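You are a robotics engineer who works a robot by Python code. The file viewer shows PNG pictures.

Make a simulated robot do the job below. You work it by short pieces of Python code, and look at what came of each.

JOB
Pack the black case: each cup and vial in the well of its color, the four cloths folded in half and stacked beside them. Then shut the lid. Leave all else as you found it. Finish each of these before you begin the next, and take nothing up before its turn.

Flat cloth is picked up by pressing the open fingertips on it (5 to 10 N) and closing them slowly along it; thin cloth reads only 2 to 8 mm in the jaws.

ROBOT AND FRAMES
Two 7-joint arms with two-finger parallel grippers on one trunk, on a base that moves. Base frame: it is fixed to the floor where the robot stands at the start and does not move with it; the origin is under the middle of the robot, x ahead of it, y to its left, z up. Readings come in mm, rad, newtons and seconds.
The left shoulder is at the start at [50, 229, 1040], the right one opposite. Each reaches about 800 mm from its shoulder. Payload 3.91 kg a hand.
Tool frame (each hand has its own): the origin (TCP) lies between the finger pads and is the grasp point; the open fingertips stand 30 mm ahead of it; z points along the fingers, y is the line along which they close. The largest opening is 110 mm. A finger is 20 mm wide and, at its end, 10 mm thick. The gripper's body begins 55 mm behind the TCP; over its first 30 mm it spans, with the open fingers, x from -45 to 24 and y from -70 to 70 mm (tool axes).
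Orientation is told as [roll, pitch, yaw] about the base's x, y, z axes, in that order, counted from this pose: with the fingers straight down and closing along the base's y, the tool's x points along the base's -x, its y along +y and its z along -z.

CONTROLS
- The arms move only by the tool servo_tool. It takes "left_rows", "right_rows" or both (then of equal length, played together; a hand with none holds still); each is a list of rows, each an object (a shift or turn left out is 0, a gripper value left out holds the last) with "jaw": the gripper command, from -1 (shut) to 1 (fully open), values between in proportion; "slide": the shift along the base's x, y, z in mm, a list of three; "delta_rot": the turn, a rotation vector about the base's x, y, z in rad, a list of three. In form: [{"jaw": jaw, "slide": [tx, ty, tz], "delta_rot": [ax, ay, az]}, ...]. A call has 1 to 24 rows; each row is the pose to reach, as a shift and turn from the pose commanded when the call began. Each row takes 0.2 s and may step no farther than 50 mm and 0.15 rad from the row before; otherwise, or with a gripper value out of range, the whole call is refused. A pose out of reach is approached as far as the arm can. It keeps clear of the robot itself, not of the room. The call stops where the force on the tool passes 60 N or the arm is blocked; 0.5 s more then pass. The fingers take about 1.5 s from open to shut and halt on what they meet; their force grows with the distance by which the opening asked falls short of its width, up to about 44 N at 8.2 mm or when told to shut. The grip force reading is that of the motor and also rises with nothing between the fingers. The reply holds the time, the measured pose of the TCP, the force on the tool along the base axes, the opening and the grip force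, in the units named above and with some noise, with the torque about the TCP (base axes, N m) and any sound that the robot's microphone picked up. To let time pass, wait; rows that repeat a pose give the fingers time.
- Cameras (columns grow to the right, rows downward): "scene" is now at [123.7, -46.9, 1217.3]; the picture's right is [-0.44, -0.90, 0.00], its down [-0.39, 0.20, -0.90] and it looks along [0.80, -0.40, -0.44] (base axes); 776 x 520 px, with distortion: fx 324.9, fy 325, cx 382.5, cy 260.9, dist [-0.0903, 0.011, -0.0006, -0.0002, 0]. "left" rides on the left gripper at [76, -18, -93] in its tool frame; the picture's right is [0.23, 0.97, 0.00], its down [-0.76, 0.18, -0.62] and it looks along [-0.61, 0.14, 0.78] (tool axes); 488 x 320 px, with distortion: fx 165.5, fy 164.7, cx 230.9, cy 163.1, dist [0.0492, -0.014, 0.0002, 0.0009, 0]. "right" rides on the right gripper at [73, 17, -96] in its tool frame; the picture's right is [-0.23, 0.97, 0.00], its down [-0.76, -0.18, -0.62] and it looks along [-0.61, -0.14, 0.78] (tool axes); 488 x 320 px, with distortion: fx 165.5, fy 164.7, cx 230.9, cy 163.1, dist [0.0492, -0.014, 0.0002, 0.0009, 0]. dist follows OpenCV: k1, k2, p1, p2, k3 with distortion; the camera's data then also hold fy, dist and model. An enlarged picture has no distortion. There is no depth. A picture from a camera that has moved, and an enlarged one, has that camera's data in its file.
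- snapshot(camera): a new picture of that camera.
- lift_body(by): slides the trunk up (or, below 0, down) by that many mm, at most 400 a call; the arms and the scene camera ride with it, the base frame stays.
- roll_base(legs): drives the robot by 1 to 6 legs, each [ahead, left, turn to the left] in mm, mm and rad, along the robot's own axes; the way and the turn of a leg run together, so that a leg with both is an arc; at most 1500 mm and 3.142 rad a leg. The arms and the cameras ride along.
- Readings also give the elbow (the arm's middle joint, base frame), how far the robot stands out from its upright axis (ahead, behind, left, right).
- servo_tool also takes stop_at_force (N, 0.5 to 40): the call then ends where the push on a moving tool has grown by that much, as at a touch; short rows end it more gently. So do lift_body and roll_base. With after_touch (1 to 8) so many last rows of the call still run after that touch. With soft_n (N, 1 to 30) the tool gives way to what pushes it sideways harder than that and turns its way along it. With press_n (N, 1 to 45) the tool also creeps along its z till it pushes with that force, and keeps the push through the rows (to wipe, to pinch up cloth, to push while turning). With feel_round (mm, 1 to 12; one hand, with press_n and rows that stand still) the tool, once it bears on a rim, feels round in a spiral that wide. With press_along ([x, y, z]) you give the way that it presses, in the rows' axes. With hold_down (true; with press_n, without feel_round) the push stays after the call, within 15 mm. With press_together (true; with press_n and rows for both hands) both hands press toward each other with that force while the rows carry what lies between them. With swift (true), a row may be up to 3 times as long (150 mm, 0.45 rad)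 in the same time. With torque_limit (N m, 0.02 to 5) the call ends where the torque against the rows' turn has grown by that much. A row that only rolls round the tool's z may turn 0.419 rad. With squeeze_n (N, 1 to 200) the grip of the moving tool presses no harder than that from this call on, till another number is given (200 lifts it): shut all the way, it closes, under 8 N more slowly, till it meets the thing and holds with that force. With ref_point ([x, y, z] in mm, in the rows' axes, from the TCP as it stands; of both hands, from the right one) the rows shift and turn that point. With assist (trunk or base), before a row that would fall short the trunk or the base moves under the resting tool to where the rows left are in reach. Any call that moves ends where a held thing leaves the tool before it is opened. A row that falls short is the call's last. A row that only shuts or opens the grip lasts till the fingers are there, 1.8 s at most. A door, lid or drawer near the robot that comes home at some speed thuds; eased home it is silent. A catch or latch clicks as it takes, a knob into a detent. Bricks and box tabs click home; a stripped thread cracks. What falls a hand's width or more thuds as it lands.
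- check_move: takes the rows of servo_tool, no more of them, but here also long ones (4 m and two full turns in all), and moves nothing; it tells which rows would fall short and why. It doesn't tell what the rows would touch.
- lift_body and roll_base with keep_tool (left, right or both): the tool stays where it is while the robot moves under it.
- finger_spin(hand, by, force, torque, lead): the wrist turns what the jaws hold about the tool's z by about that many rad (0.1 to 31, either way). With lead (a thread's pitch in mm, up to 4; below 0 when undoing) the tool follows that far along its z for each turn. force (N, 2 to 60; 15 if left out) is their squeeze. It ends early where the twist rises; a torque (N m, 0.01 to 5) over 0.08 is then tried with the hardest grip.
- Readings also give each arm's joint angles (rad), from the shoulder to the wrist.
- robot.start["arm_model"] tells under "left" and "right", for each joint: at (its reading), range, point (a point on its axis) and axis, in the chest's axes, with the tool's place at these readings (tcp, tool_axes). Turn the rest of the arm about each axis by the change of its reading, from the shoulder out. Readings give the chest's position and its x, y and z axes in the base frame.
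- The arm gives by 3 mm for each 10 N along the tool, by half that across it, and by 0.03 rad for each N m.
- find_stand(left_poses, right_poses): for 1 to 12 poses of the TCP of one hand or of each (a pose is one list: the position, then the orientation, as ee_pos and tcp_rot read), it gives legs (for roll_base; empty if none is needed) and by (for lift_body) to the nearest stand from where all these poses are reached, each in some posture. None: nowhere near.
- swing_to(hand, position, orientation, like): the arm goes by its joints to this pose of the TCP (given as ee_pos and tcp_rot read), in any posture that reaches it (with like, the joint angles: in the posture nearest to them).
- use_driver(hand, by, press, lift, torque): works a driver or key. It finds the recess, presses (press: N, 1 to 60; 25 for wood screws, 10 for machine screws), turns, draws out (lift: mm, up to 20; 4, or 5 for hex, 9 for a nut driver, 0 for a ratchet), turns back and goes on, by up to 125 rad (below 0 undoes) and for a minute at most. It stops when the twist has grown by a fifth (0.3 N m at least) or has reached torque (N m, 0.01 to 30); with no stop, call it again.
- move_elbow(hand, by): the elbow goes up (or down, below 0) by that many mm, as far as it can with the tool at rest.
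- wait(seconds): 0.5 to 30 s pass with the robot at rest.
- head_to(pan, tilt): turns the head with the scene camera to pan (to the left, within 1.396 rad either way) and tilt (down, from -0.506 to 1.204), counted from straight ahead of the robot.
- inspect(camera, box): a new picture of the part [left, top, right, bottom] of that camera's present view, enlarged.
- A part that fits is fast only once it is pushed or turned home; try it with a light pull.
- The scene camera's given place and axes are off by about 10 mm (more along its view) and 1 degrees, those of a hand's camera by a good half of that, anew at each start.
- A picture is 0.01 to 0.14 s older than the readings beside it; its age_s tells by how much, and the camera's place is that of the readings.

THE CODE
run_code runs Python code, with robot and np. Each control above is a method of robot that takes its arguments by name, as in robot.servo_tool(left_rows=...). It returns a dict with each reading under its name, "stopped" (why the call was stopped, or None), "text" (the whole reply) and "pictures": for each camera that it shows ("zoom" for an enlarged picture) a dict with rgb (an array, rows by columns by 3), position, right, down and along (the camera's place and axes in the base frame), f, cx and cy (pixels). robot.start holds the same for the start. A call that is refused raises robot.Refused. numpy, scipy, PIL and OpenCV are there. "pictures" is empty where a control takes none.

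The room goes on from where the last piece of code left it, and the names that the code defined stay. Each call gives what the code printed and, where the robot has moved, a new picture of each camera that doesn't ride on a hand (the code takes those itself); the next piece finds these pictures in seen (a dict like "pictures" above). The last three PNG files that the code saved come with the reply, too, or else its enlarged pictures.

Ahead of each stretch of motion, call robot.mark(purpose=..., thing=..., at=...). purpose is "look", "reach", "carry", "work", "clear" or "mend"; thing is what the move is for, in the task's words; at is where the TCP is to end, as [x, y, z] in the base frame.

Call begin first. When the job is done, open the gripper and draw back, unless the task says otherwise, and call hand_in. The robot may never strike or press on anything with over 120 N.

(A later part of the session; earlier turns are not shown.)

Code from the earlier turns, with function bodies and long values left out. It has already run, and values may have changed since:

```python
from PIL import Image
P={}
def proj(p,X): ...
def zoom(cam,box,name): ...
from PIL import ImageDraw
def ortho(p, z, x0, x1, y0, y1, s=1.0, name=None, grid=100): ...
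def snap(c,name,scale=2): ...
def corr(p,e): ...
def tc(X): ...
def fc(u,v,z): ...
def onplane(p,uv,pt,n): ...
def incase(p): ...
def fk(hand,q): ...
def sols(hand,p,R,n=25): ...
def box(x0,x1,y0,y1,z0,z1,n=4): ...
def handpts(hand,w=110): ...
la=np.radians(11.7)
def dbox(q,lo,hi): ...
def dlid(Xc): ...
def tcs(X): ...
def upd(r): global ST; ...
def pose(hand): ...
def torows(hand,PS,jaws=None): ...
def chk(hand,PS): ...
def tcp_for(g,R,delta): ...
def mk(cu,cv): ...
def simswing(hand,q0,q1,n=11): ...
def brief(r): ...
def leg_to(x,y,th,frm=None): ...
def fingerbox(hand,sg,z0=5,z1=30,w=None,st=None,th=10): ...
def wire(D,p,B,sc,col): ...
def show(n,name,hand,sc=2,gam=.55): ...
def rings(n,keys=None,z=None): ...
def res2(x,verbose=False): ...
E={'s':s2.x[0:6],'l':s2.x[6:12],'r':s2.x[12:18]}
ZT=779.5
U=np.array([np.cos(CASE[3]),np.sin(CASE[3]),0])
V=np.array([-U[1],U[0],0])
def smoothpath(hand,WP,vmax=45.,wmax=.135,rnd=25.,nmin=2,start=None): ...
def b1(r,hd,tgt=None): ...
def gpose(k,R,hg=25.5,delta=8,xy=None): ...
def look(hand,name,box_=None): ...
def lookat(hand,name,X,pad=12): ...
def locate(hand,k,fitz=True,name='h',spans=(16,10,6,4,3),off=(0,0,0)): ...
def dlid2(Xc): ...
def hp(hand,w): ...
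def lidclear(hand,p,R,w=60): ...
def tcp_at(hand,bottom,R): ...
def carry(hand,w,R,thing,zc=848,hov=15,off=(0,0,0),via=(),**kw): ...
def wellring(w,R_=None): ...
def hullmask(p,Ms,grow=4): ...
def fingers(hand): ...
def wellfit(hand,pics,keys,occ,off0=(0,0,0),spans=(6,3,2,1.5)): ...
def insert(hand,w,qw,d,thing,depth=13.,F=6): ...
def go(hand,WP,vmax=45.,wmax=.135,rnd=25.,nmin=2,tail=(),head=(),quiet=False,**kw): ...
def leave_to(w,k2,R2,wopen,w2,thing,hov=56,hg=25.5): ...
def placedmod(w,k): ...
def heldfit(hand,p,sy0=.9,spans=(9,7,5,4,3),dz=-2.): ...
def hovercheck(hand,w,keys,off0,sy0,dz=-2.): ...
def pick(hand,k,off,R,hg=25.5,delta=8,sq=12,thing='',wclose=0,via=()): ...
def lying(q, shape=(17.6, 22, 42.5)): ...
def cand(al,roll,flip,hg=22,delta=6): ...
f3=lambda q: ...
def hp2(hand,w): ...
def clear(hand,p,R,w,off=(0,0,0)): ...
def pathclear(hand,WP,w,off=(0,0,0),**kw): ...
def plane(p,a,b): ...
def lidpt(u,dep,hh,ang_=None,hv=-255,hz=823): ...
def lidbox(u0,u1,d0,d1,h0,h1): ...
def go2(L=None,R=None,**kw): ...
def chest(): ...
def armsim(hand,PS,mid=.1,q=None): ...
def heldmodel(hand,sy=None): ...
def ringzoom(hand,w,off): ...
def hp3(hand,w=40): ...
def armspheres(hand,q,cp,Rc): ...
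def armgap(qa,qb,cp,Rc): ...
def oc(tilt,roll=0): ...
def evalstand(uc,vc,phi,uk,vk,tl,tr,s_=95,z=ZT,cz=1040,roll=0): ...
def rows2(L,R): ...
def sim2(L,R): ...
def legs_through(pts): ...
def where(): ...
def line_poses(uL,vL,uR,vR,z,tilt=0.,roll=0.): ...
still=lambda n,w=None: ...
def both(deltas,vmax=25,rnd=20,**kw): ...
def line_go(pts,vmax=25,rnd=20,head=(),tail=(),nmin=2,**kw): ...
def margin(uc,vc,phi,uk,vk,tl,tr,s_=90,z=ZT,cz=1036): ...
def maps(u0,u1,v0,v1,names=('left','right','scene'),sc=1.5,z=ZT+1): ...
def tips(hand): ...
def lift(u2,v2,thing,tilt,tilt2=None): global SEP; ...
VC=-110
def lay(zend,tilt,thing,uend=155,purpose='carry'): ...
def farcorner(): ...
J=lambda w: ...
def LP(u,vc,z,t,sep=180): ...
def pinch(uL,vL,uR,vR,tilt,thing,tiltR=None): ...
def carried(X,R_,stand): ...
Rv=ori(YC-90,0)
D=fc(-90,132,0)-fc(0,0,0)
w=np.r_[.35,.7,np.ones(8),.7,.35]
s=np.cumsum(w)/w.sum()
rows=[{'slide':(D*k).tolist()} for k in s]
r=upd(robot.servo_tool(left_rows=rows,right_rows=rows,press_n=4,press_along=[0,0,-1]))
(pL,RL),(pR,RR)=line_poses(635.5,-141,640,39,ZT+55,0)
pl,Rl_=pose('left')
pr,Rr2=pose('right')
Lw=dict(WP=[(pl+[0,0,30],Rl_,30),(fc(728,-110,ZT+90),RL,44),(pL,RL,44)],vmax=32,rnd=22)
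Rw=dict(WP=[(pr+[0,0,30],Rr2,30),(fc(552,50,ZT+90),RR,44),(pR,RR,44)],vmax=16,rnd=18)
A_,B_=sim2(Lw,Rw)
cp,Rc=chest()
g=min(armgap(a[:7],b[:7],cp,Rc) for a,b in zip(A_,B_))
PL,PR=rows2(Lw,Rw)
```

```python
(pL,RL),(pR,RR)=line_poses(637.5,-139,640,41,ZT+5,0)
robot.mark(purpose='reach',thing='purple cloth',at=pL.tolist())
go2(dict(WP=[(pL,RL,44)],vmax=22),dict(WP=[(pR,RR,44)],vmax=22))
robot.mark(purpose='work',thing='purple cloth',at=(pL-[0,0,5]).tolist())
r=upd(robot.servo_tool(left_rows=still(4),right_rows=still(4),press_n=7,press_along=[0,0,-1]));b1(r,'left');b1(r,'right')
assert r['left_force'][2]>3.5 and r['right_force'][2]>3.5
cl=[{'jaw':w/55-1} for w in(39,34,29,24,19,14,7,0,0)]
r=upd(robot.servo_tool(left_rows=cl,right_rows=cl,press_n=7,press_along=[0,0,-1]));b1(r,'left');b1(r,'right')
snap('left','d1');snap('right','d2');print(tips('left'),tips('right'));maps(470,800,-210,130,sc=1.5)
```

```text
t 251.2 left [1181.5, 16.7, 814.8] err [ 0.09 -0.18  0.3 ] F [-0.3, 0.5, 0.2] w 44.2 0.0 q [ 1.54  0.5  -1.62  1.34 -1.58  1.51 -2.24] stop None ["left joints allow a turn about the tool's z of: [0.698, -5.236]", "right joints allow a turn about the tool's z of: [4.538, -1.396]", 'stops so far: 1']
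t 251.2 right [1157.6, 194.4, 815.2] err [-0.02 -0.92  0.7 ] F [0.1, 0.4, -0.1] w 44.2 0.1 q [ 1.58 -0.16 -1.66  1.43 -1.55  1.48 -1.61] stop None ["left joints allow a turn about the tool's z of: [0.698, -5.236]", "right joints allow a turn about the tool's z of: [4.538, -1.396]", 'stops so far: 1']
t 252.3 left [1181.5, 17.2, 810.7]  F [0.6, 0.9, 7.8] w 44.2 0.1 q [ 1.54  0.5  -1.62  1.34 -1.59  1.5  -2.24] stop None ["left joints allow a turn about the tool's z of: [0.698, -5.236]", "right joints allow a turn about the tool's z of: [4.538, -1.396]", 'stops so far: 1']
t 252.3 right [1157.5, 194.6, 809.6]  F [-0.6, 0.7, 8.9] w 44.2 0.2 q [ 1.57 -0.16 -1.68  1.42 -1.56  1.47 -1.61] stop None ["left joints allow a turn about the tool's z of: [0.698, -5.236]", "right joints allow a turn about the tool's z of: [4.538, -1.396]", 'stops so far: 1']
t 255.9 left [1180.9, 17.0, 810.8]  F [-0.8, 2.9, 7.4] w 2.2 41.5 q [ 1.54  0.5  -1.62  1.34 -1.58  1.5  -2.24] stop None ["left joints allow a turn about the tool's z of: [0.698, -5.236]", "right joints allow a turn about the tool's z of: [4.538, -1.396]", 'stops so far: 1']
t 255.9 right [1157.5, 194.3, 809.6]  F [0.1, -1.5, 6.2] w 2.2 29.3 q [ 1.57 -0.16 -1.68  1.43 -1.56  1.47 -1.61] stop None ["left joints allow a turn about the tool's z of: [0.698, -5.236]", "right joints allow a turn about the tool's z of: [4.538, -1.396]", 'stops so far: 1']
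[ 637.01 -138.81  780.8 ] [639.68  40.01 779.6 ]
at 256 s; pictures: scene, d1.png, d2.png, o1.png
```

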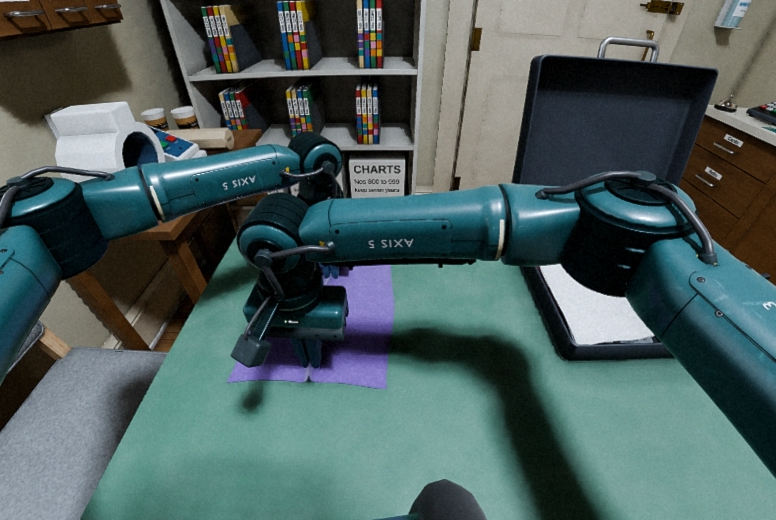

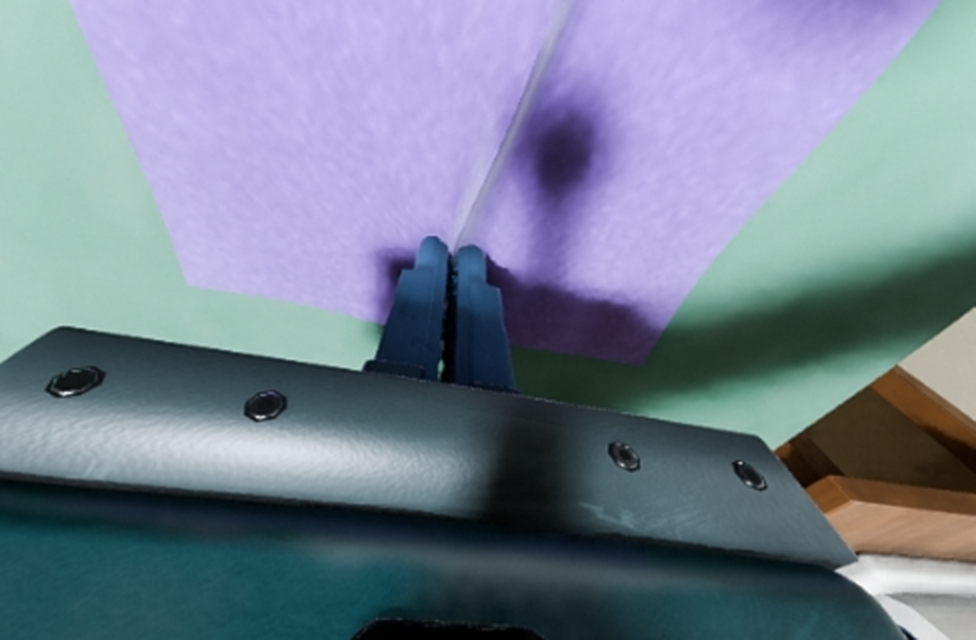

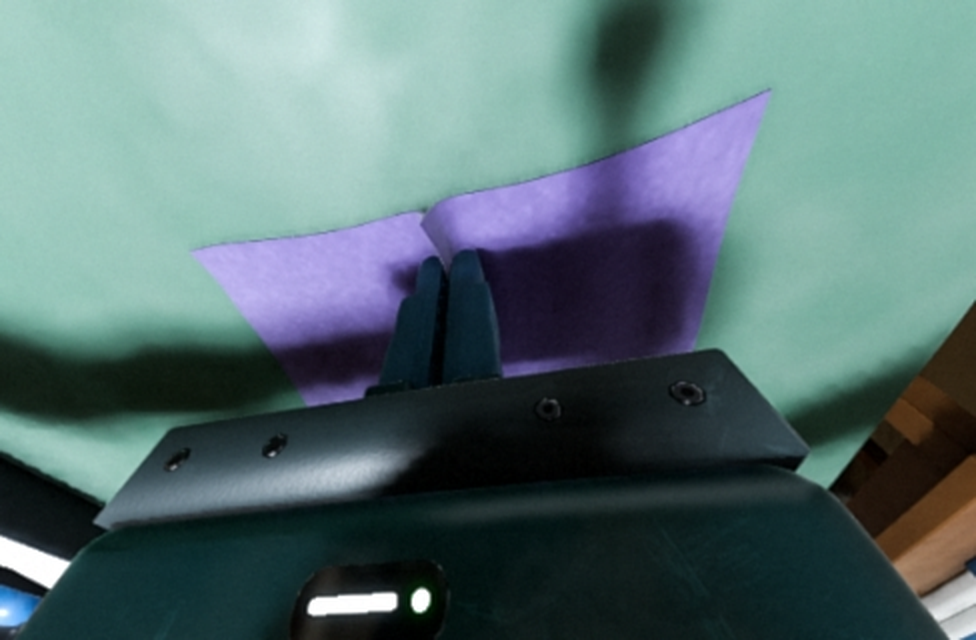

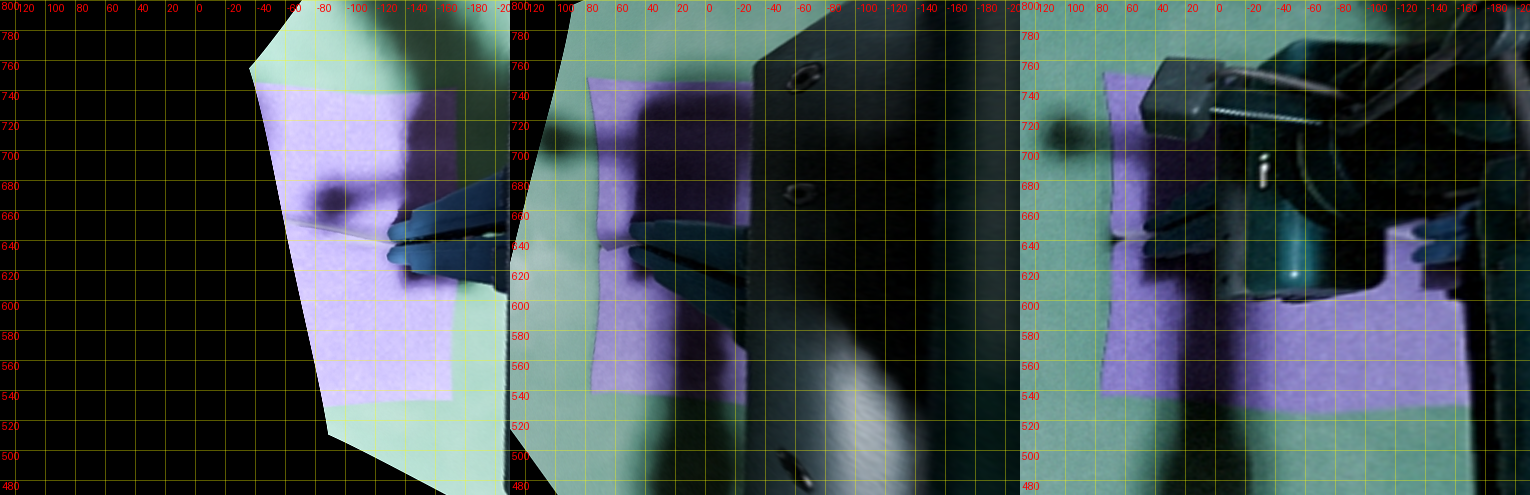

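```python
a,b=tips('left'),tips('right');SEP=np.linalg.norm((a-b)[:2])-.3;print(SEP)
SL=(247,410,-100)
fl,fr=LP(312,VC,942,8,SEP);tl=carried(*fl,SL);tr=carried(*fr,SL);print(tc(tl[0]),tc(tr[0]))
pl,Rl_=pose('left');pr,Rr2=pose('right')
Lw=dict(WP=[(pl+[0,0,110],Rl_),tl],vmax=19,wmax=.1,rnd=25,nmin=12);Rw=dict(WP=[(pr+[0,0,111],Rr2),tr],vmax=19,wmax=.1,rnd=25,nmin=12)
A_,B_=sim2(Lw,Rw);PL,PR=rows2(Lw,Rw)
for x,y in zip(PL,PR):
    ta,tb=x[0]+x[1][:,2]*30,y[0]+y[1][:,2]*30;print(tc(ta).round(),tc(tb).round(),np.linalg.norm(ta-tb).round(1))
```

```text
178.5376516316501
[ 654.94 -181.51  973.1 ] [636.43  -3.94 973.1 ]
12 rows; gap [35, 35, 35, 35, 35, 35, 35, 35, 35, 34, 33, 33] ik 0.0 0.0 forearm-lid 380.0 371.0
[ 637. -139.  790.] [640.  40. 789.] 178.8
[ 637. -139.  807.] [640.  40. 806.] 178.8
[ 637. -139.  824.] [640.  40. 822.] 178.8
[ 637. -139.  840.] [640.  40. 839.] 178.8
[ 637. -139.  857.] [640.  40. 856.] 178.8
[ 637. -140.  874.] [640.  39. 873.] 179.0
[ 639. -144.  889.] [639.  35. 888.] 179.0
[ 642. -151.  903.] [639.  28. 902.] 178.9
[ 646. -161.  916.] [638.  17. 916.] 178.8
[ 650. -173.  929.] [638.   5. 928.] 178.6
[ 654. -181.  938.] [637.  -3. 938.] 178.5
[ 655. -186.  943.] [637.  -8. 943.] 178.5
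at 256 s; pictures: none, as the robot has not moved
```

```python
robot.mark(purpose='work',thing='purple cloth',at=tl[0].tolist())
r=go2(Lw,Rw)
assert r['stopped'] is None and 1.5<r['left_grip_width']<4 and 1.5<r['right_grip_width']<4
snap('right','d1')
robot.mark(purpose='carry',thing='purple cloth',at=fl[0].tolist())
r=upd(robot.roll_base(legs=legs_through([SL])));print(r['stopped'],r['clock']);where();print(tips('left'),tips('right'))
snap('left','d1');snap('right','d2');zoom('scene',[220,180,520,390],'d3')
```

```text
t 258.7 left [1205.5, -23.1, 969.6] err [ 0.63 -0.47 -3.5 ] F [-0.9, 3.0, 0.4] w 2.2 41.9 q [ 1.78  0.46 -1.53  1.18 -1.55  1.69 -2.24] stop None ["left joints allow a turn about the tool's z of: [0.698, -5.236]", "right joints allow a turn about the tool's z of: [4.887, -1.047]", 'stops so far: 1']
t 258.7 right [1161.2, 150.0, 970.4] err [ 0.56 -0.34 -2.7 ] F [0.6, -1.7, -1.0] w 2.2 29.0 q [ 1.84 -0.16 -1.47  1.3  -1.46  1.66 -1.85] stop None ["left joints allow a turn about the tool's z of: [0.698, -5.236]", "right joints allow a turn about the tool's z of: [4.887, -1.047]", 'stops so far: 1']
None 261.9
base [237.81 411.94] -100.0 chest [ 239.88  410.93 1033.8 ] -99.9 L [ 307.05 -195.87  969.4 ] R [306.58 -17.49 969.8 ]
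[ 306.96 -199.88  939.67] [306.6  -21.62 940.09]
d3 (519, 776, 3) 776.4 420.0 198.6
at 262 s; pictures: scene, d1.png, d2.png, d3.png
```

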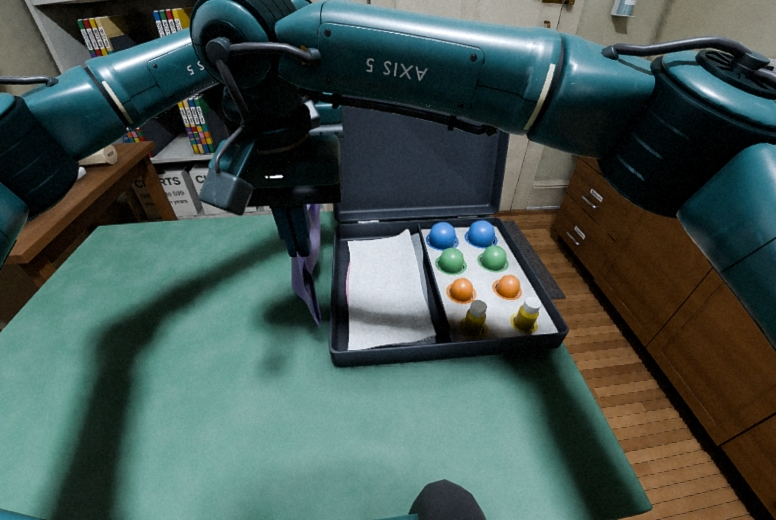

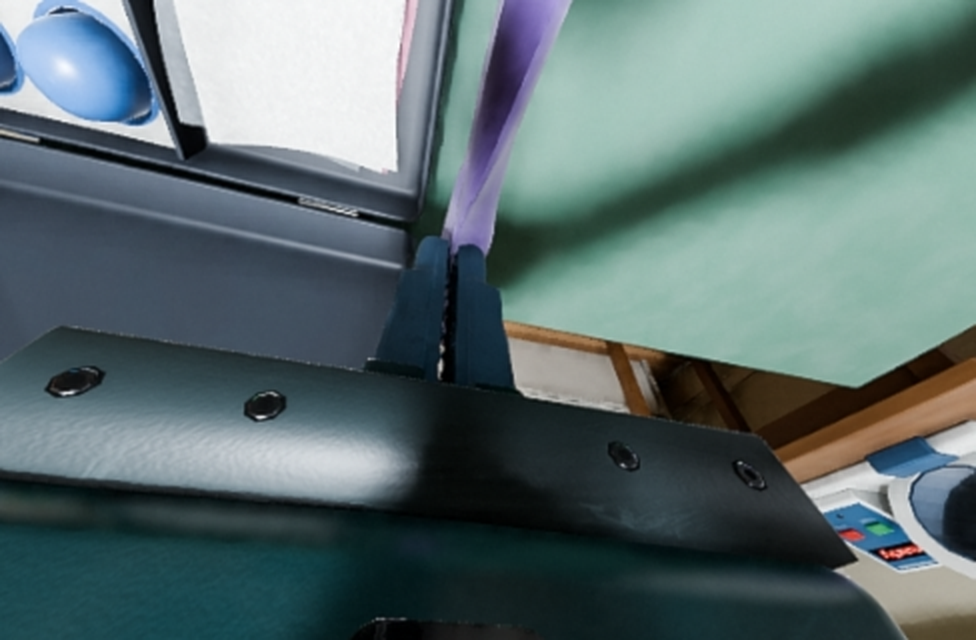

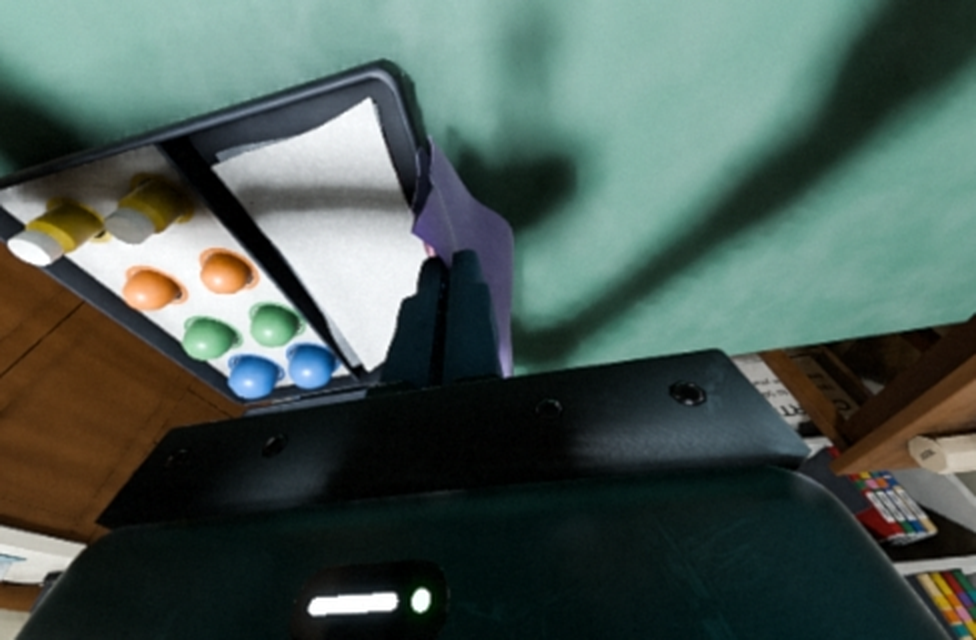

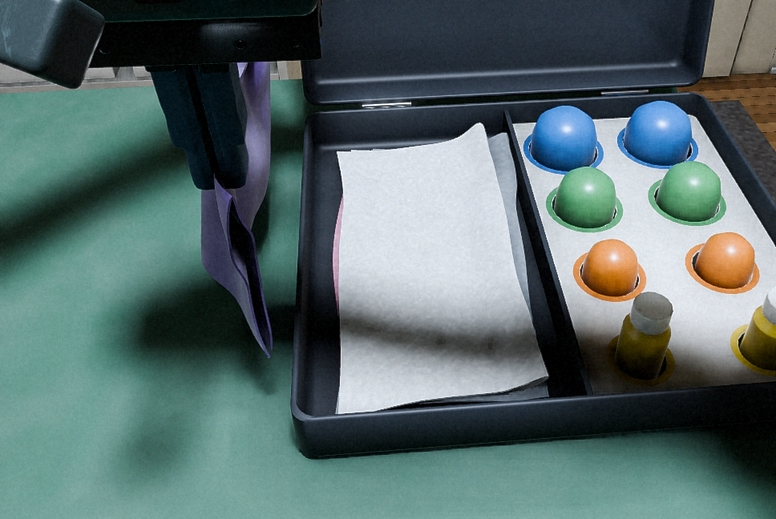

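```python
zoom('scene',[260,200,420,350],'d3')
maps(100,350,-280,60,sc=1.8,z=820)
evalstand(239.9,411,-10,154,-110,8,8,89,z=806,cz=1034)
```

```text
d3 (519, 776, 3) 1104.8 536.1 210.2
(239.9, 411, -10, 154, -110, 8, 8) gap 33 L 0 [ 1.65  0.01 -1.81  0.81 -1.46  1.38 -2.17] R 0 [ 1.8   0.29 -1.86  1.76 -1.53  1.27 -1.86]
at 264 s; pictures: d3.png, o1.png
```

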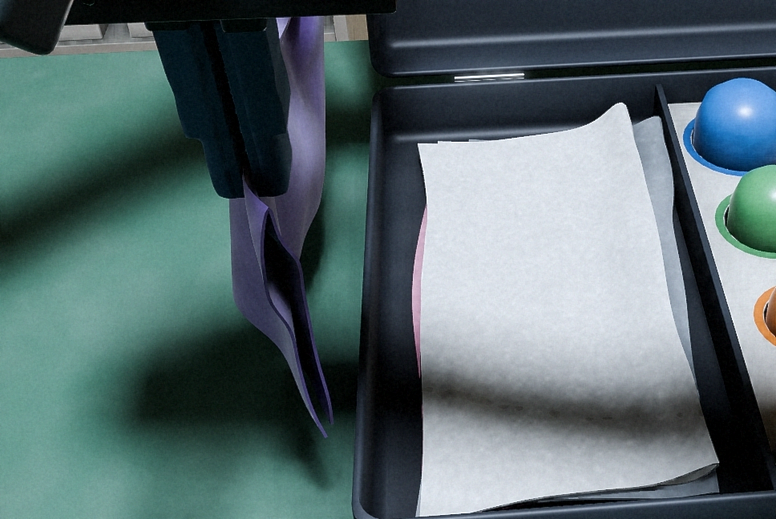

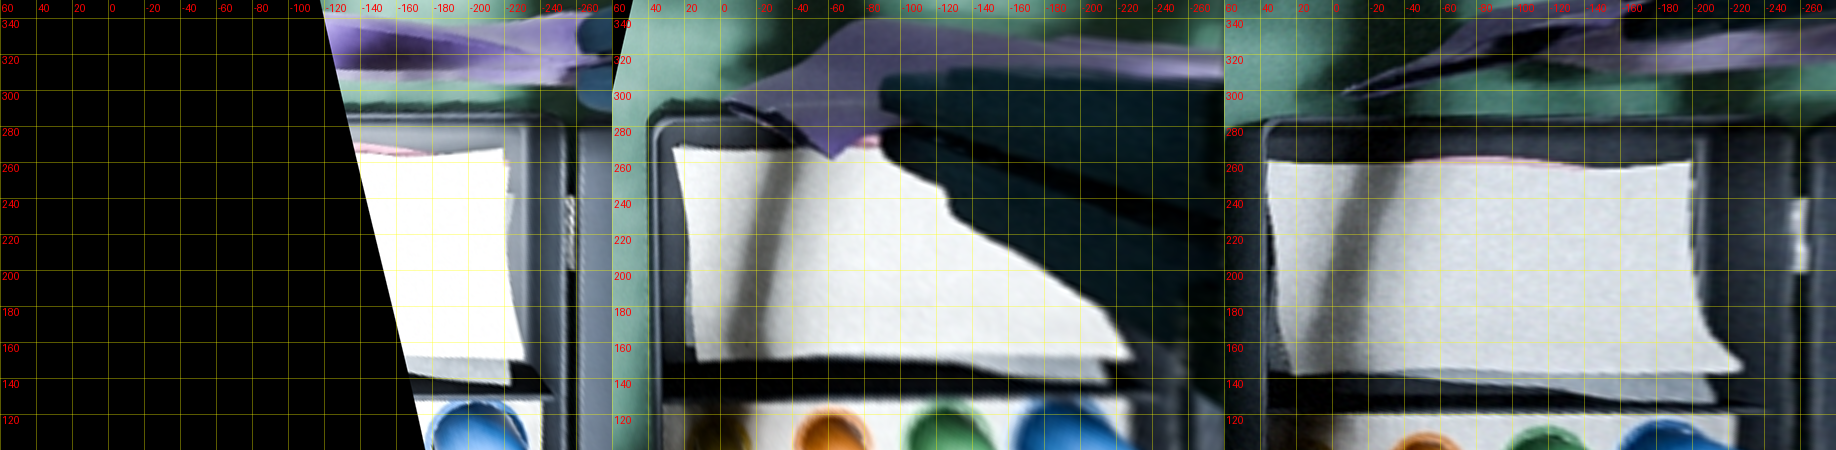

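```python
zend=805;tilt=8
robot.mark(purpose='carry',thing='purple cloth',at=fc(155,VC-SEP/2,zend+30).tolist())
r=line_go([(314,VC,897,tilt),(255,VC,853,tilt),(224,VC,zend+17,tilt),(200,VC,zend+5,tilt),(155,VC,zend,tilt)],vmax=13,rnd=12)
print(tips('left'),tips('right'))
snap('left','d1');snap('right','d2');zoom('scene',[300,200,520,390],'d3')
```

```text
rows 20 sep 178.3 178.5
t 268.6 left [711.5, -108.5, 836.5] err [-0.76  0.52  0.4 ] F [-0.3, 1.9, 0.4] w 2.2 41.4 q [ 1.57  0.02 -1.61  0.81 -1.66  1.47 -2.17] stop None ["left joints allow a turn about the tool's z of: [0.698, -5.236]", "right joints allow a turn about the tool's z of: [4.887, -1.047]", 'stops so far: 1']
t 268.6 right [685.6, 67.6, 836.0] err [-0.61 -0.   -0.1 ] F [0.7, -0.6, -0.4] w 2.2 29.5 q [ 1.63  0.32 -1.66  1.76 -1.66  1.44 -1.87] stop None ["left joints allow a turn about the tool's z of: [0.698, -5.236]", "right joints allow a turn about the tool's z of: [4.887, -1.047]", 'stops so far: 1']
[ 154.38 -198.62  806.79] [154.4  -20.54 806.28]
d3 (519, 776, 3) 863.7 310.9 164.8
at 269 s; pictures: scene, d1.png, d2.png, d3.png
```

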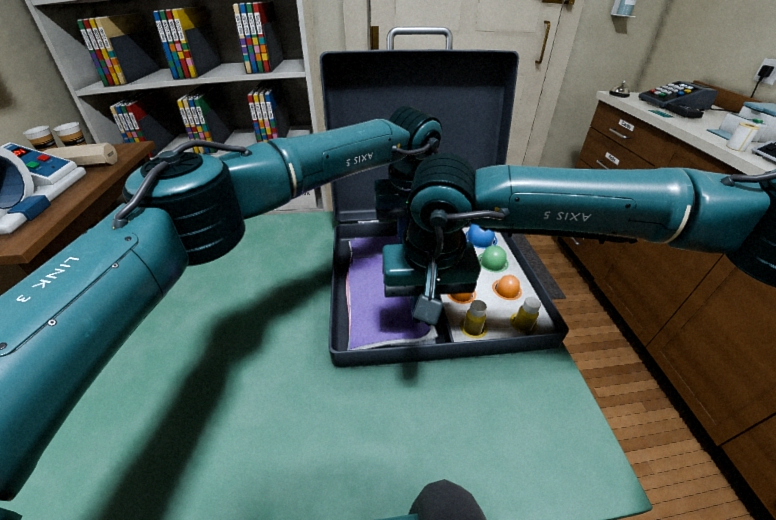

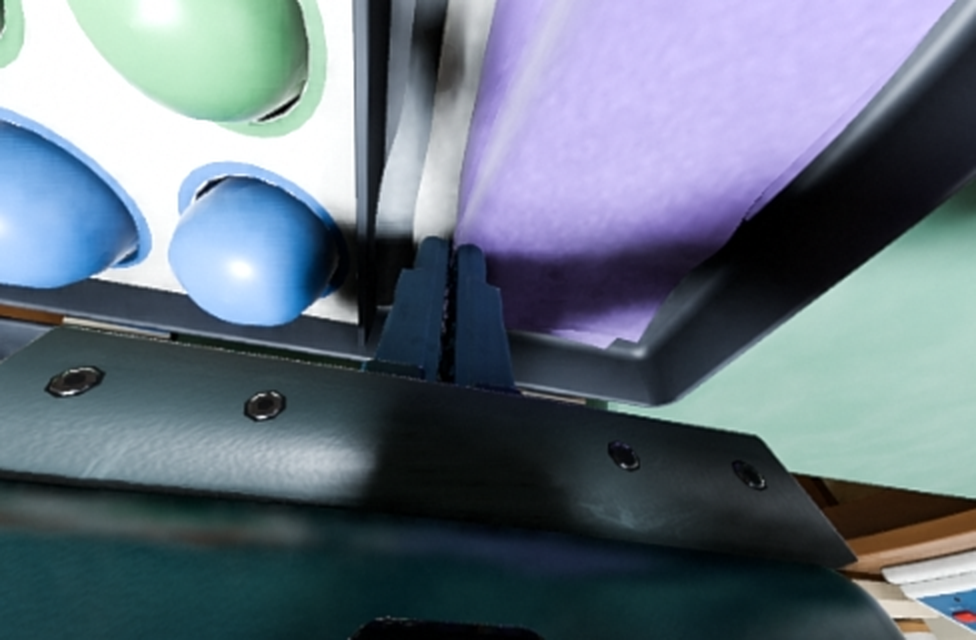

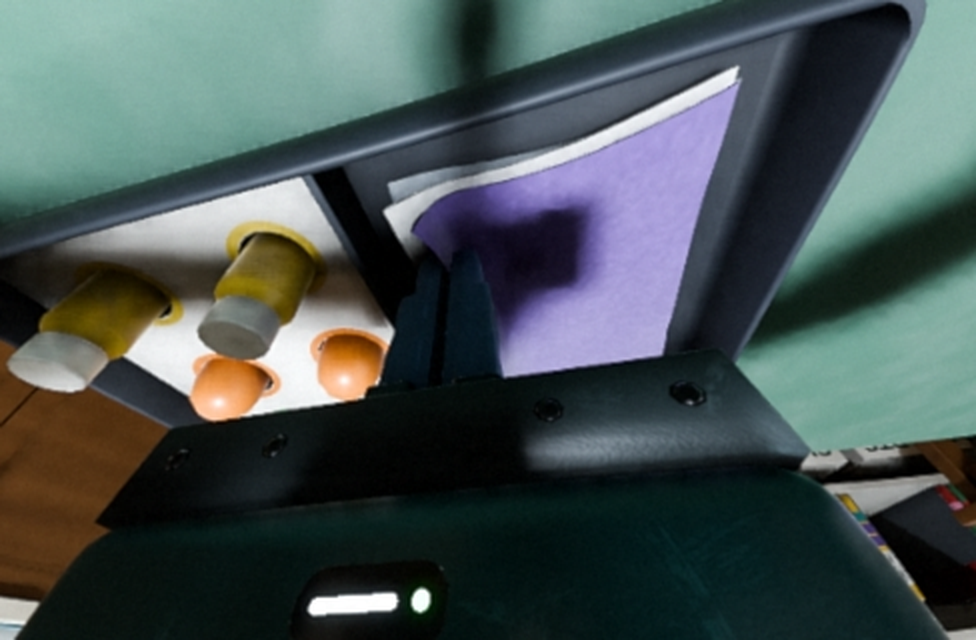

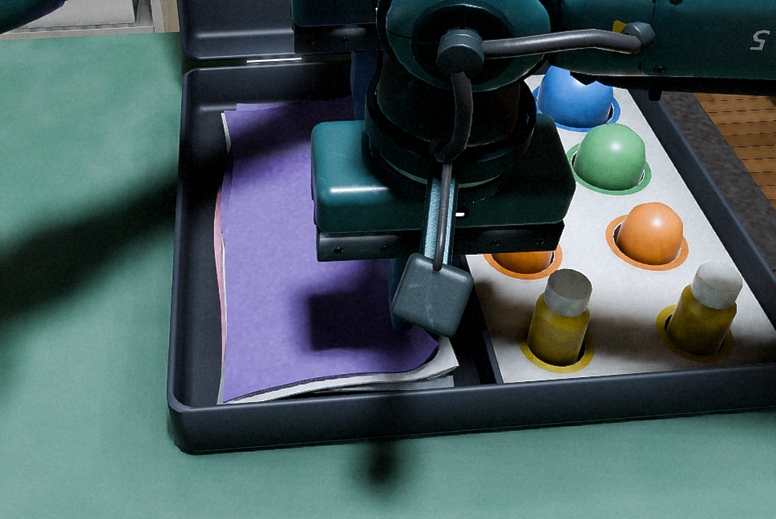

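```python
p=look('left','h',[265,85,395,195]);ortho(incase(p),796,190,290,-265,-135,5,'o1',grid=10)
Image.fromarray((255*(p['rgb']/255.)**.6).astype('u1')).resize((976,642),Image.LANCZOS).save('d1.png')
p=look('scene','h',[335,225,395,285]);Image.fromarray((255*(p['rgb']/255.)**.7).astype('u1')).save('d2.png')
```

```text
at 269 s; pictures: o1.png, d1.png, d2.png
```

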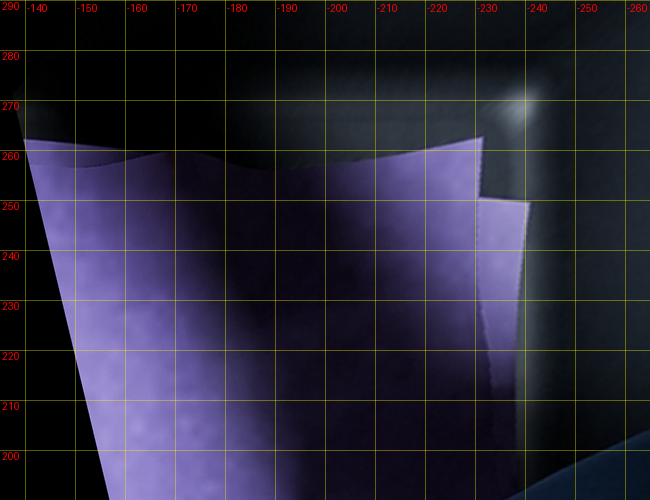

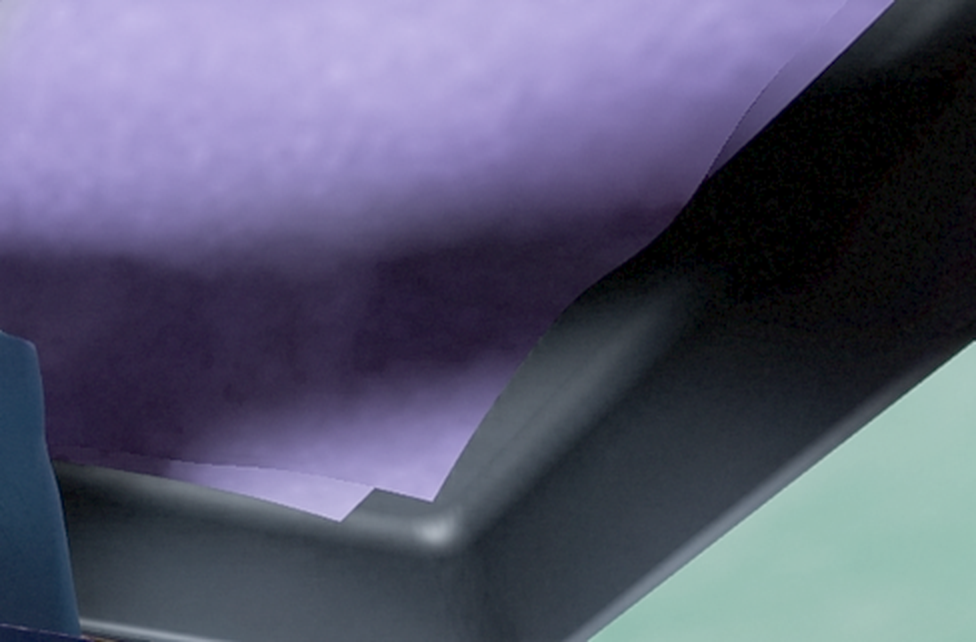

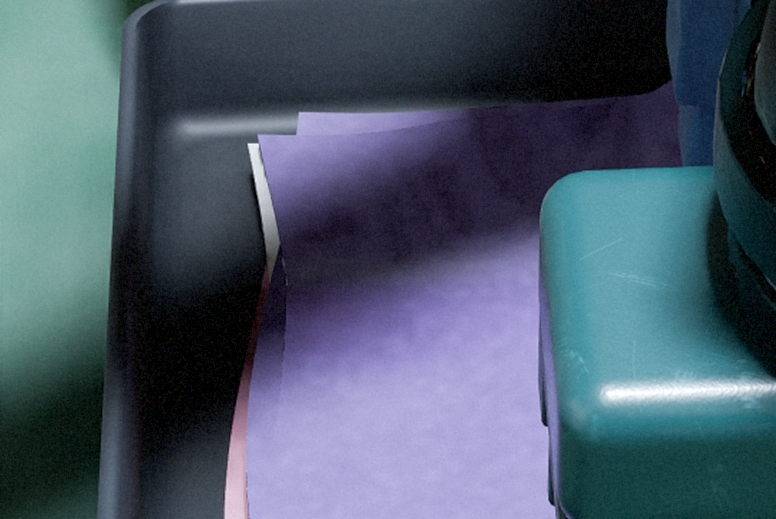

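```python
ph=look('scene','hh',[375,15,465,70]);Image.fromarray(ph['rgb']).save('d1.png')
p=look('scene','hl',[300,10,540,240]);Image.fromarray((255*(p['rgb']/255.)**.7).astype('u1')).save('d2.png')
print(tc(ph['position']))
```

```text
[ 233.17  281.23 1180.62]
at 269 s; pictures: d1.png, d2.png
```

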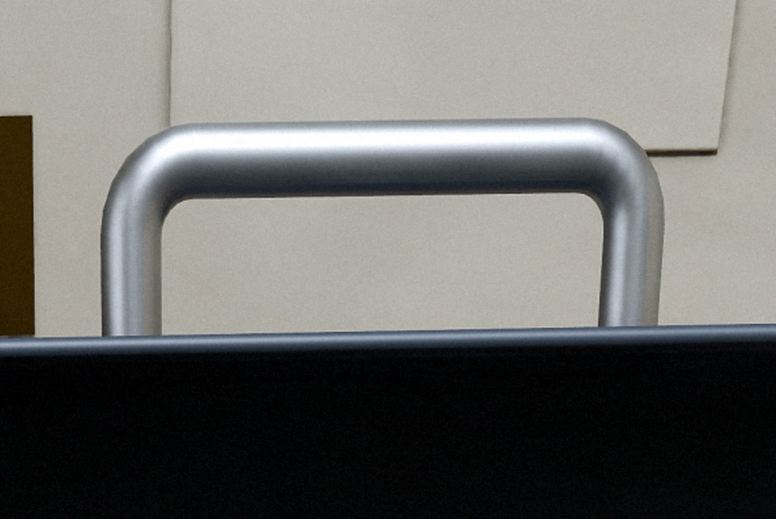

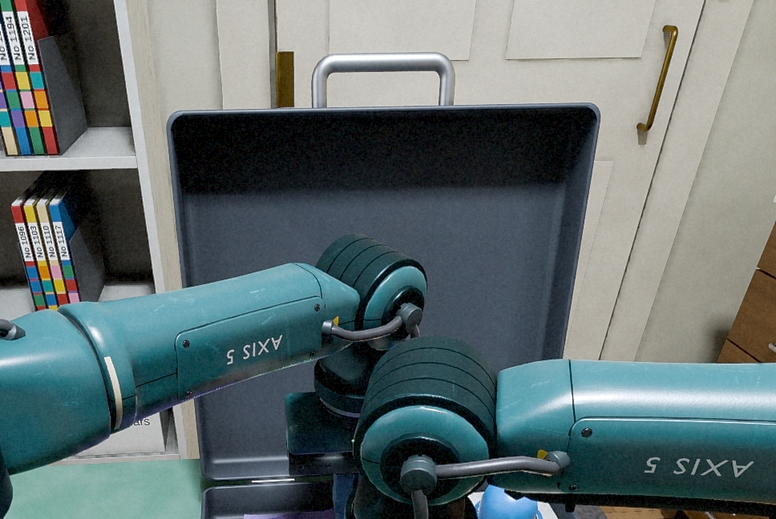

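```python
print(la,np.degrees(la))
def lidc(X,ang=None):
    a_=la if ang is None else ang;q=tc(X);a=q[1]+255;b=q[2]-823
    return np.array([q[0],-a*np.cos(a_)-b*np.sin(a_),-a*np.sin(a_)+b*np.cos(a_)])
nrm=lidpt(0,1,0)-lidpt(0,0,0)
for dep in(0,10,20,30):
    print(dep,[lidc(onplane(ph,uv,lidpt(0,dep,0),nrm)).round(1).tolist() for uv in((131,162),(632,156),(380,121),(380,195),(380,332),(102,280),(161,280))])
# which stored scene pictures show the handle?
X=lidpt(118,20,325)
for k,v in P.items():
    try:
        pp=corr(v,E['s']) if v['rgb'].shape[1]==776 else None
        if pp is None: continue
        uv=proj(pp,X);uv=np.ravel(uv)
        if 0<uv[0]<776 and 0<uv[1]<520 and (X-pp['position'])@pp['along']>0: print(k,uv.round(),round(pp['f']),tc(pp['position']).round())
    except Exception as e: print(k,e)
```

```text
0.20420352248333654 11.7
0 [[170.8, 0.0, 320.5], [76.8, 0.0, 320.3], [124.6, 0.0, 326.1], [124.2, 0.0, 314.9], [123.4, 0.0, 293.7], [176.5, 0.0, 302.6], [165.4, 0.0, 302.5]]
10 [[169.8, 10.0, 321.8], [74.2, 10.0, 321.6], [122.8, 10.0, 327.5], [122.4, 10.0, 316.2], [121.6, 10.0, 294.5], [175.5, 10.0, 303.6], [164.2, 10.0, 303.5]]
20 [[168.7, 20.0, 323.1], [71.6, 20.0, 322.9], [120.9, 20.0, 328.9], [120.5, 20.0, 317.4], [119.7, 20.0, 295.4], [174.6, 20.0, 304.7], [163.1, 20.0, 304.5]]
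30 [[167.7, 30.0, 324.5], [68.9, 30.0, 324.2], [119.1, 30.0, 330.3], [118.7, 30.0, 318.6], [117.9, 30.0, 296.3], [173.6, 30.0, 305.7], [161.9, 30.0, 305.5]]
scene [347. 148.] 325 [-410.  -46. 1213.]
sf [698.  74.] 325 [-253.  -53. 1185.]
s5 [662.  57.] 325 [-351.  -34. 1184.]
s6 [502.  27.] 325 [ 413.  430. 1183.]
m_scene [421.  29.] 325 [ 233.  281. 1181.]
hh [394. 146.] 2636 [ 233.  281. 1181.]
hl [386.  59.] 673 [ 233.  281. 1181.]
at 269 s; pictures: none, as the robot has not moved
```

```python
ims=[]
for k in('scene','sf','s5'):
    pp=corr(P[k],E['s']);c=np.ravel(proj(pp,lidpt(118,20,300)));x0,y0=int(c[0]-45),int(c[1]-45);S=7
    I=Image.fromarray(pp['rgb']).crop((x0,y0,x0+90,y0+90)).resize((90*S,90*S),Image.BICUBIC);D_=ImageDraw.Draw(I)
    def pt(X): q=np.ravel(proj(pp,X));return((q[0]-x0+.5)*S,(q[1]-y0+.5)*S)
    for dep,h,col in((0,320.4,'red'),(10,321.7,'yellow'),(20,323,'lime'),(30,324.3,'cyan')):
        D_.line([pt(lidpt(72,dep,h)),pt(lidpt(168,dep,h))],fill=col)
    for dep in(0,40):
        D_.line([pt(lidpt(-53,dep,200)),pt(lidpt(-53,dep,294)),pt(lidpt(289,dep,294))],fill='magenta')
    ims.append(I)
I=Image.new('RGB',(630*3,630))
for i,m in enumerate(ims): I.paste(m,(630*i,0))
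I.save('o1.png')
```

```text
at 269 s; pictures: o1.png
```

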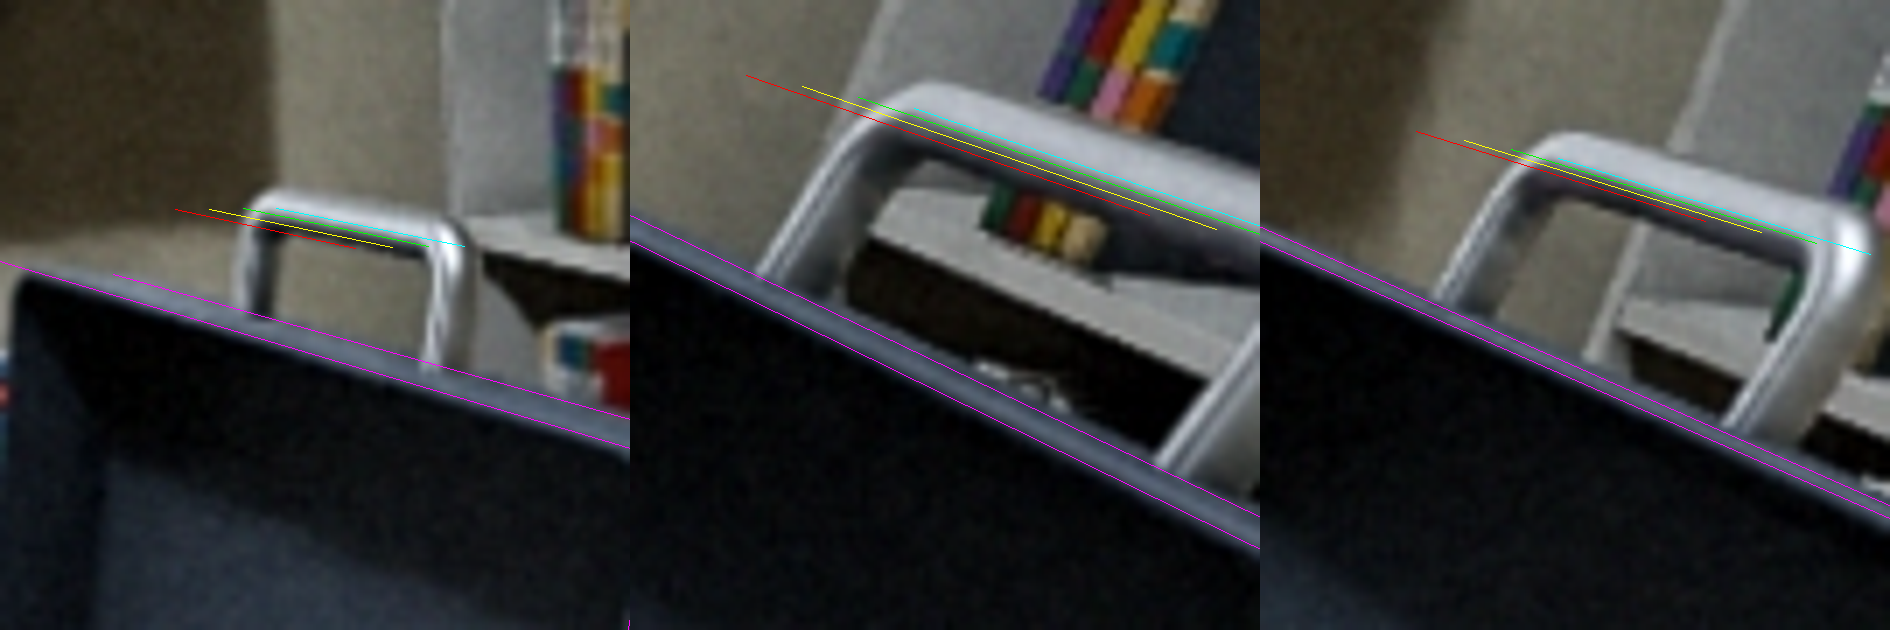

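```python
Bm=np.array([U,V,[0,0,1]]).T
def horient(tau,psi,s):
    t,p_=np.radians([tau,psi]);z=np.array([-np.sin(p_),-np.cos(p_)*np.cos(t),-np.cos(p_)*np.sin(t)]);y=s*np.array([0,-np.sin(t),np.cos(t)]);x=np.cross(y,z)
    return Bm@np.c_[x,y,z]
BAR=[120,27,324]
def hpose(ang,tau,psi,s,back=15):
    R_=horient(tau,psi,s);return lidpt(*BAR,np.radians(ang))-R_[:,2]*back,R_
def lidclear(hand,p,R_,ang):
    H_=hp3(hand)@R_.T+p;Xc=tcs(H_);a_=np.radians(ang);a=Xc[:,1]+255;b=Xc[:,2]-823
    q=np.c_[Xc[:,0],-a*np.cos(a_)-b*np.sin(a_),-a*np.sin(a_)+b*np.cos(a_)]
    return dbox(q,[-53,0,0],[290,40,294]).min().round(),(Xc[:,2].min()-ZT).round()
pl,Rl_=pose('left')
for s in(1,-1):
  for psi in(20,35):
    print('s',s,'psi',psi,'cam dir',tc(horient(25,psi,s)[:,0]*100)-tc(np.zeros(3)))
    pre=hpose(11.7,25,psi,s,70)
    PS,_=smoothpath('left',[(pl+[0,0,80],Rl_),pre,hpose(11.7,25,psi,s)],40,.13,20)
    n0=len(PS);angs=np.linspace(11.7,-90,11);PS2=[hpose(a,25+(11.7-a)/101.7*25,psi,s) for a in angs]
    A_=armsim('left',PS+PS2,mid=.03);print(n0,'ik approach',A_[:n0,7].max().round(1))
    for a,o,x in list(zip(angs,A_[n0:],PS2))[::2]: print(round(a),o[:7].round(2),o[7].round(1),'elbow',o[9:].round(),lidclear('left',*x,a))
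```

```text
s 1 psi 20 cam dir [ 93.97 -31.   -14.45]
20 ik approach 1.0
12 [ 2.04 -0.01 -1.99  0.67 -1.59  0.66 -2.97] 1.0 elbow [ 388.   50. 1166.] (np.float64(-8.0), np.float64(313.0))
-9 [ 2.36  0.14 -2.12  1.27 -1.6   0.75 -2.97] 0.3 elbow [ 443.   97. 1247.] (np.float64(-9.0), np.float64(328.0))
-29 [ 2.53  0.21 -2.08  1.68 -1.64  0.86 -2.97] 0.1 elbow [ 470.  134. 1280.] (np.float64(-2.0), np.float64(300.0))
-49 [ 2.5   0.23 -1.95  2.   -1.76  1.02 -2.79] 0.0 elbow [ 475.  128. 1276.] (np.float64(12.0), np.float64(236.0))
-70 [ 2.31  0.14 -1.87  2.21 -1.95  1.18 -2.45] 0.0 elbow [ 441.   88. 1237.] (np.float64(9.0), np.float64(144.0))
-90 [ 2.07 -0.01 -2.02  2.25 -2.22  1.23 -2.17] 0.0 elbow [ 389.   54. 1175.] (np.float64(-3.0), np.float64(34.0))
s 1 psi 35 cam dir [ 81.92 -51.98 -24.24]
21 ik approach 1.3
12 [ 1.88  0.13 -1.59  0.71 -1.57  0.61 -2.97] 1.3 elbow [ 426.   28. 1128.] (np.float64(-7.0), np.float64(308.0))
-9 [ 2.26  0.31 -2.    1.33 -1.59  0.56 -2.97] 0.5 elbow [ 491.   75. 1218.] (np.float64(-9.0), np.float64(326.0))
-29 [ 2.63  0.26 -2.28  1.77 -1.64  0.41 -2.97] 0.2 elbow [ 494.  154. 1292.] (np.float64(-2.0), np.float64(300.0))
-49 [ 2.58  0.33 -2.11  2.11 -1.97  0.64 -2.66] 0.0 elbow [ 511.  142. 1281.] (np.float64(12.0), np.float64(236.0))
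-70 [ 2.26  0.31 -1.94  2.33 -2.27  0.98 -2.37] 0.0 elbow [ 491.   76. 1220.] (np.float64(9.0), np.float64(143.0))
-90 [ 1.92  0.2  -2.05  2.36 -2.61  1.15 -2.19] 0.0 elbow [ 450.   27. 1129.] (np.float64(-4.0), np.float64(34.0))
s -1 psi 20 cam dir [-93.97  31.    14.45]
18 ik approach 0.0
12 [ 1.91  0.02 -1.59  0.65 -1.95  0.8  -0.78] 0.0 elbow [ 391.   36. 1136.] (np.float64(-8.0), np.float64(313.0))
-9 [ 2.04  0.23 -1.59  1.27 -2.    1.08 -0.4 ] 0.0 elbow [ 460.   44. 1172.] (np.float64(-9.0), np.float64(328.0))
-29 [ 2.11  0.31 -1.56  1.68 -1.97  1.28 -0.09] 0.0 elbow [ 487.   54. 1187.] (np.float64(-2.0), np.float64(300.0))
-49 [ 2.12  0.3  -1.58  2.   -1.96  1.39  0.24] 0.0 elbow [ 483.   56. 1191.] (np.float64(12.0), np.float64(236.0))
-70 [ 2.06  0.2  -1.69  2.21 -2.04  1.42  0.58] 0.0 elbow [ 450.   46. 1176.] (np.float64(9.0), np.float64(144.0))
-90 [ 1.87  0.08 -1.9   2.25 -2.28  1.4   0.82] 0.0 elbow [ 410.   28. 1120.] (np.float64(-3.0), np.float64(34.0))
s -1 psi 35 cam dir [-81.92  51.98  24.24]
18 ik approach 0.0
12 [ 1.83  0.12 -1.43  0.69 -1.71  0.67 -1.14] 0.0 elbow [ 422.   24. 1115.] (np.float64(-7.0), np.float64(308.0))
-9 [ 1.94  0.36 -1.49  1.33 -1.91  0.87 -0.58] 0.0 elbow [ 498.   34. 1142.] (np.float64(-9.0), np.float64(326.0))
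-29 [ 1.97  0.46 -1.45  1.77 -2.    1.07 -0.21] 0.0 elbow [ 529.   42. 1147.] (np.float64(-2.0), np.float64(300.0))
-49 [ 1.93  0.47 -1.47  2.11 -2.1   1.21  0.14] 0.0 elbow [ 530.   39. 1137.] (np.float64(12.0), np.float64(236.0))
-70 [ 1.82  0.39 -1.59  2.33 -2.31  1.31  0.46] 0.0 elbow [ 505.   24. 1105.] (np.float64(9.0), np.float64(143.0))
-90 [ 1.61  0.32 -1.83  2.36 -2.64  1.32  0.65] 0.0 elbow [ 482.   13. 1041.] (np.float64(-4.0), np.float64(34.0))
at 269 s; pictures: none, as the robot has not moved
```

```python
a1=LP(154,VC,842,8,SEP)
Lw=dict(WP=[(*a1[0],16),(fc(170,-185,955),horient(75,8,1)*0+a1[0][1],22)],vmax=26,rnd=15,head=[16],nmin=6)
Rw=dict(WP=[(*a1[1],16),(fc(140,0,915),a1[1][1],30),(fc(70,55,950),Rv,44)],vmax=30,rnd=18,head=[16],nmin=6)
A_,B_=sim2(Lw,Rw);cp,Rc=chest();assert min(armgap(a[:7],b[:7],cp,Rc) for a,b in zip(A_,B_))>20
robot.mark(purpose='clear',thing='purple cloth',at=Lw['WP'][-1][0].tolist())
go2(Lw,Rw)
snap('left','d1');snap('right','d2');zoom('scene',[300,200,520,390],'d3')
```

```text
9 rows; gap [32, 33, 35, 41, 49, 60, 77, 90, 98] ik 0.0 0.0 forearm-lid 123.0 297.0
t 271.2 left [725.9, -96.8, 954.9] err [ 0.27  0.05 -0.1 ] F [-0.3, 0.5, 0.2] w 22.2 0.0 q [ 1.76  0.07 -1.53  0.87 -1.58  1.66 -2.17] stop None ["left joints allow a turn about the tool's z of: [0.698, -5.061]", "right joints allow a turn about the tool's z of: [5.411, -1.047]", 'stops so far: 1']
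t 271.2 right [591.5, 126.3, 950.4] err [-0.18  0.31  0.4 ] F [0.2, 1.1, -0.4] w 44.2 0.1 q [ 1.81  0.63 -1.49  1.99 -1.31  1.69 -1.93] stop None ["left joints allow a turn about the tool's z of: [0.698, -5.061]", "right joints allow a turn about the tool's z of: [5.411, -1.047]", 'stops so far: 1']
d3 (519, 776, 3) 863.7 310.9 164.8
at 271 s; pictures: scene, d1.png, d2.png, d3.png
```

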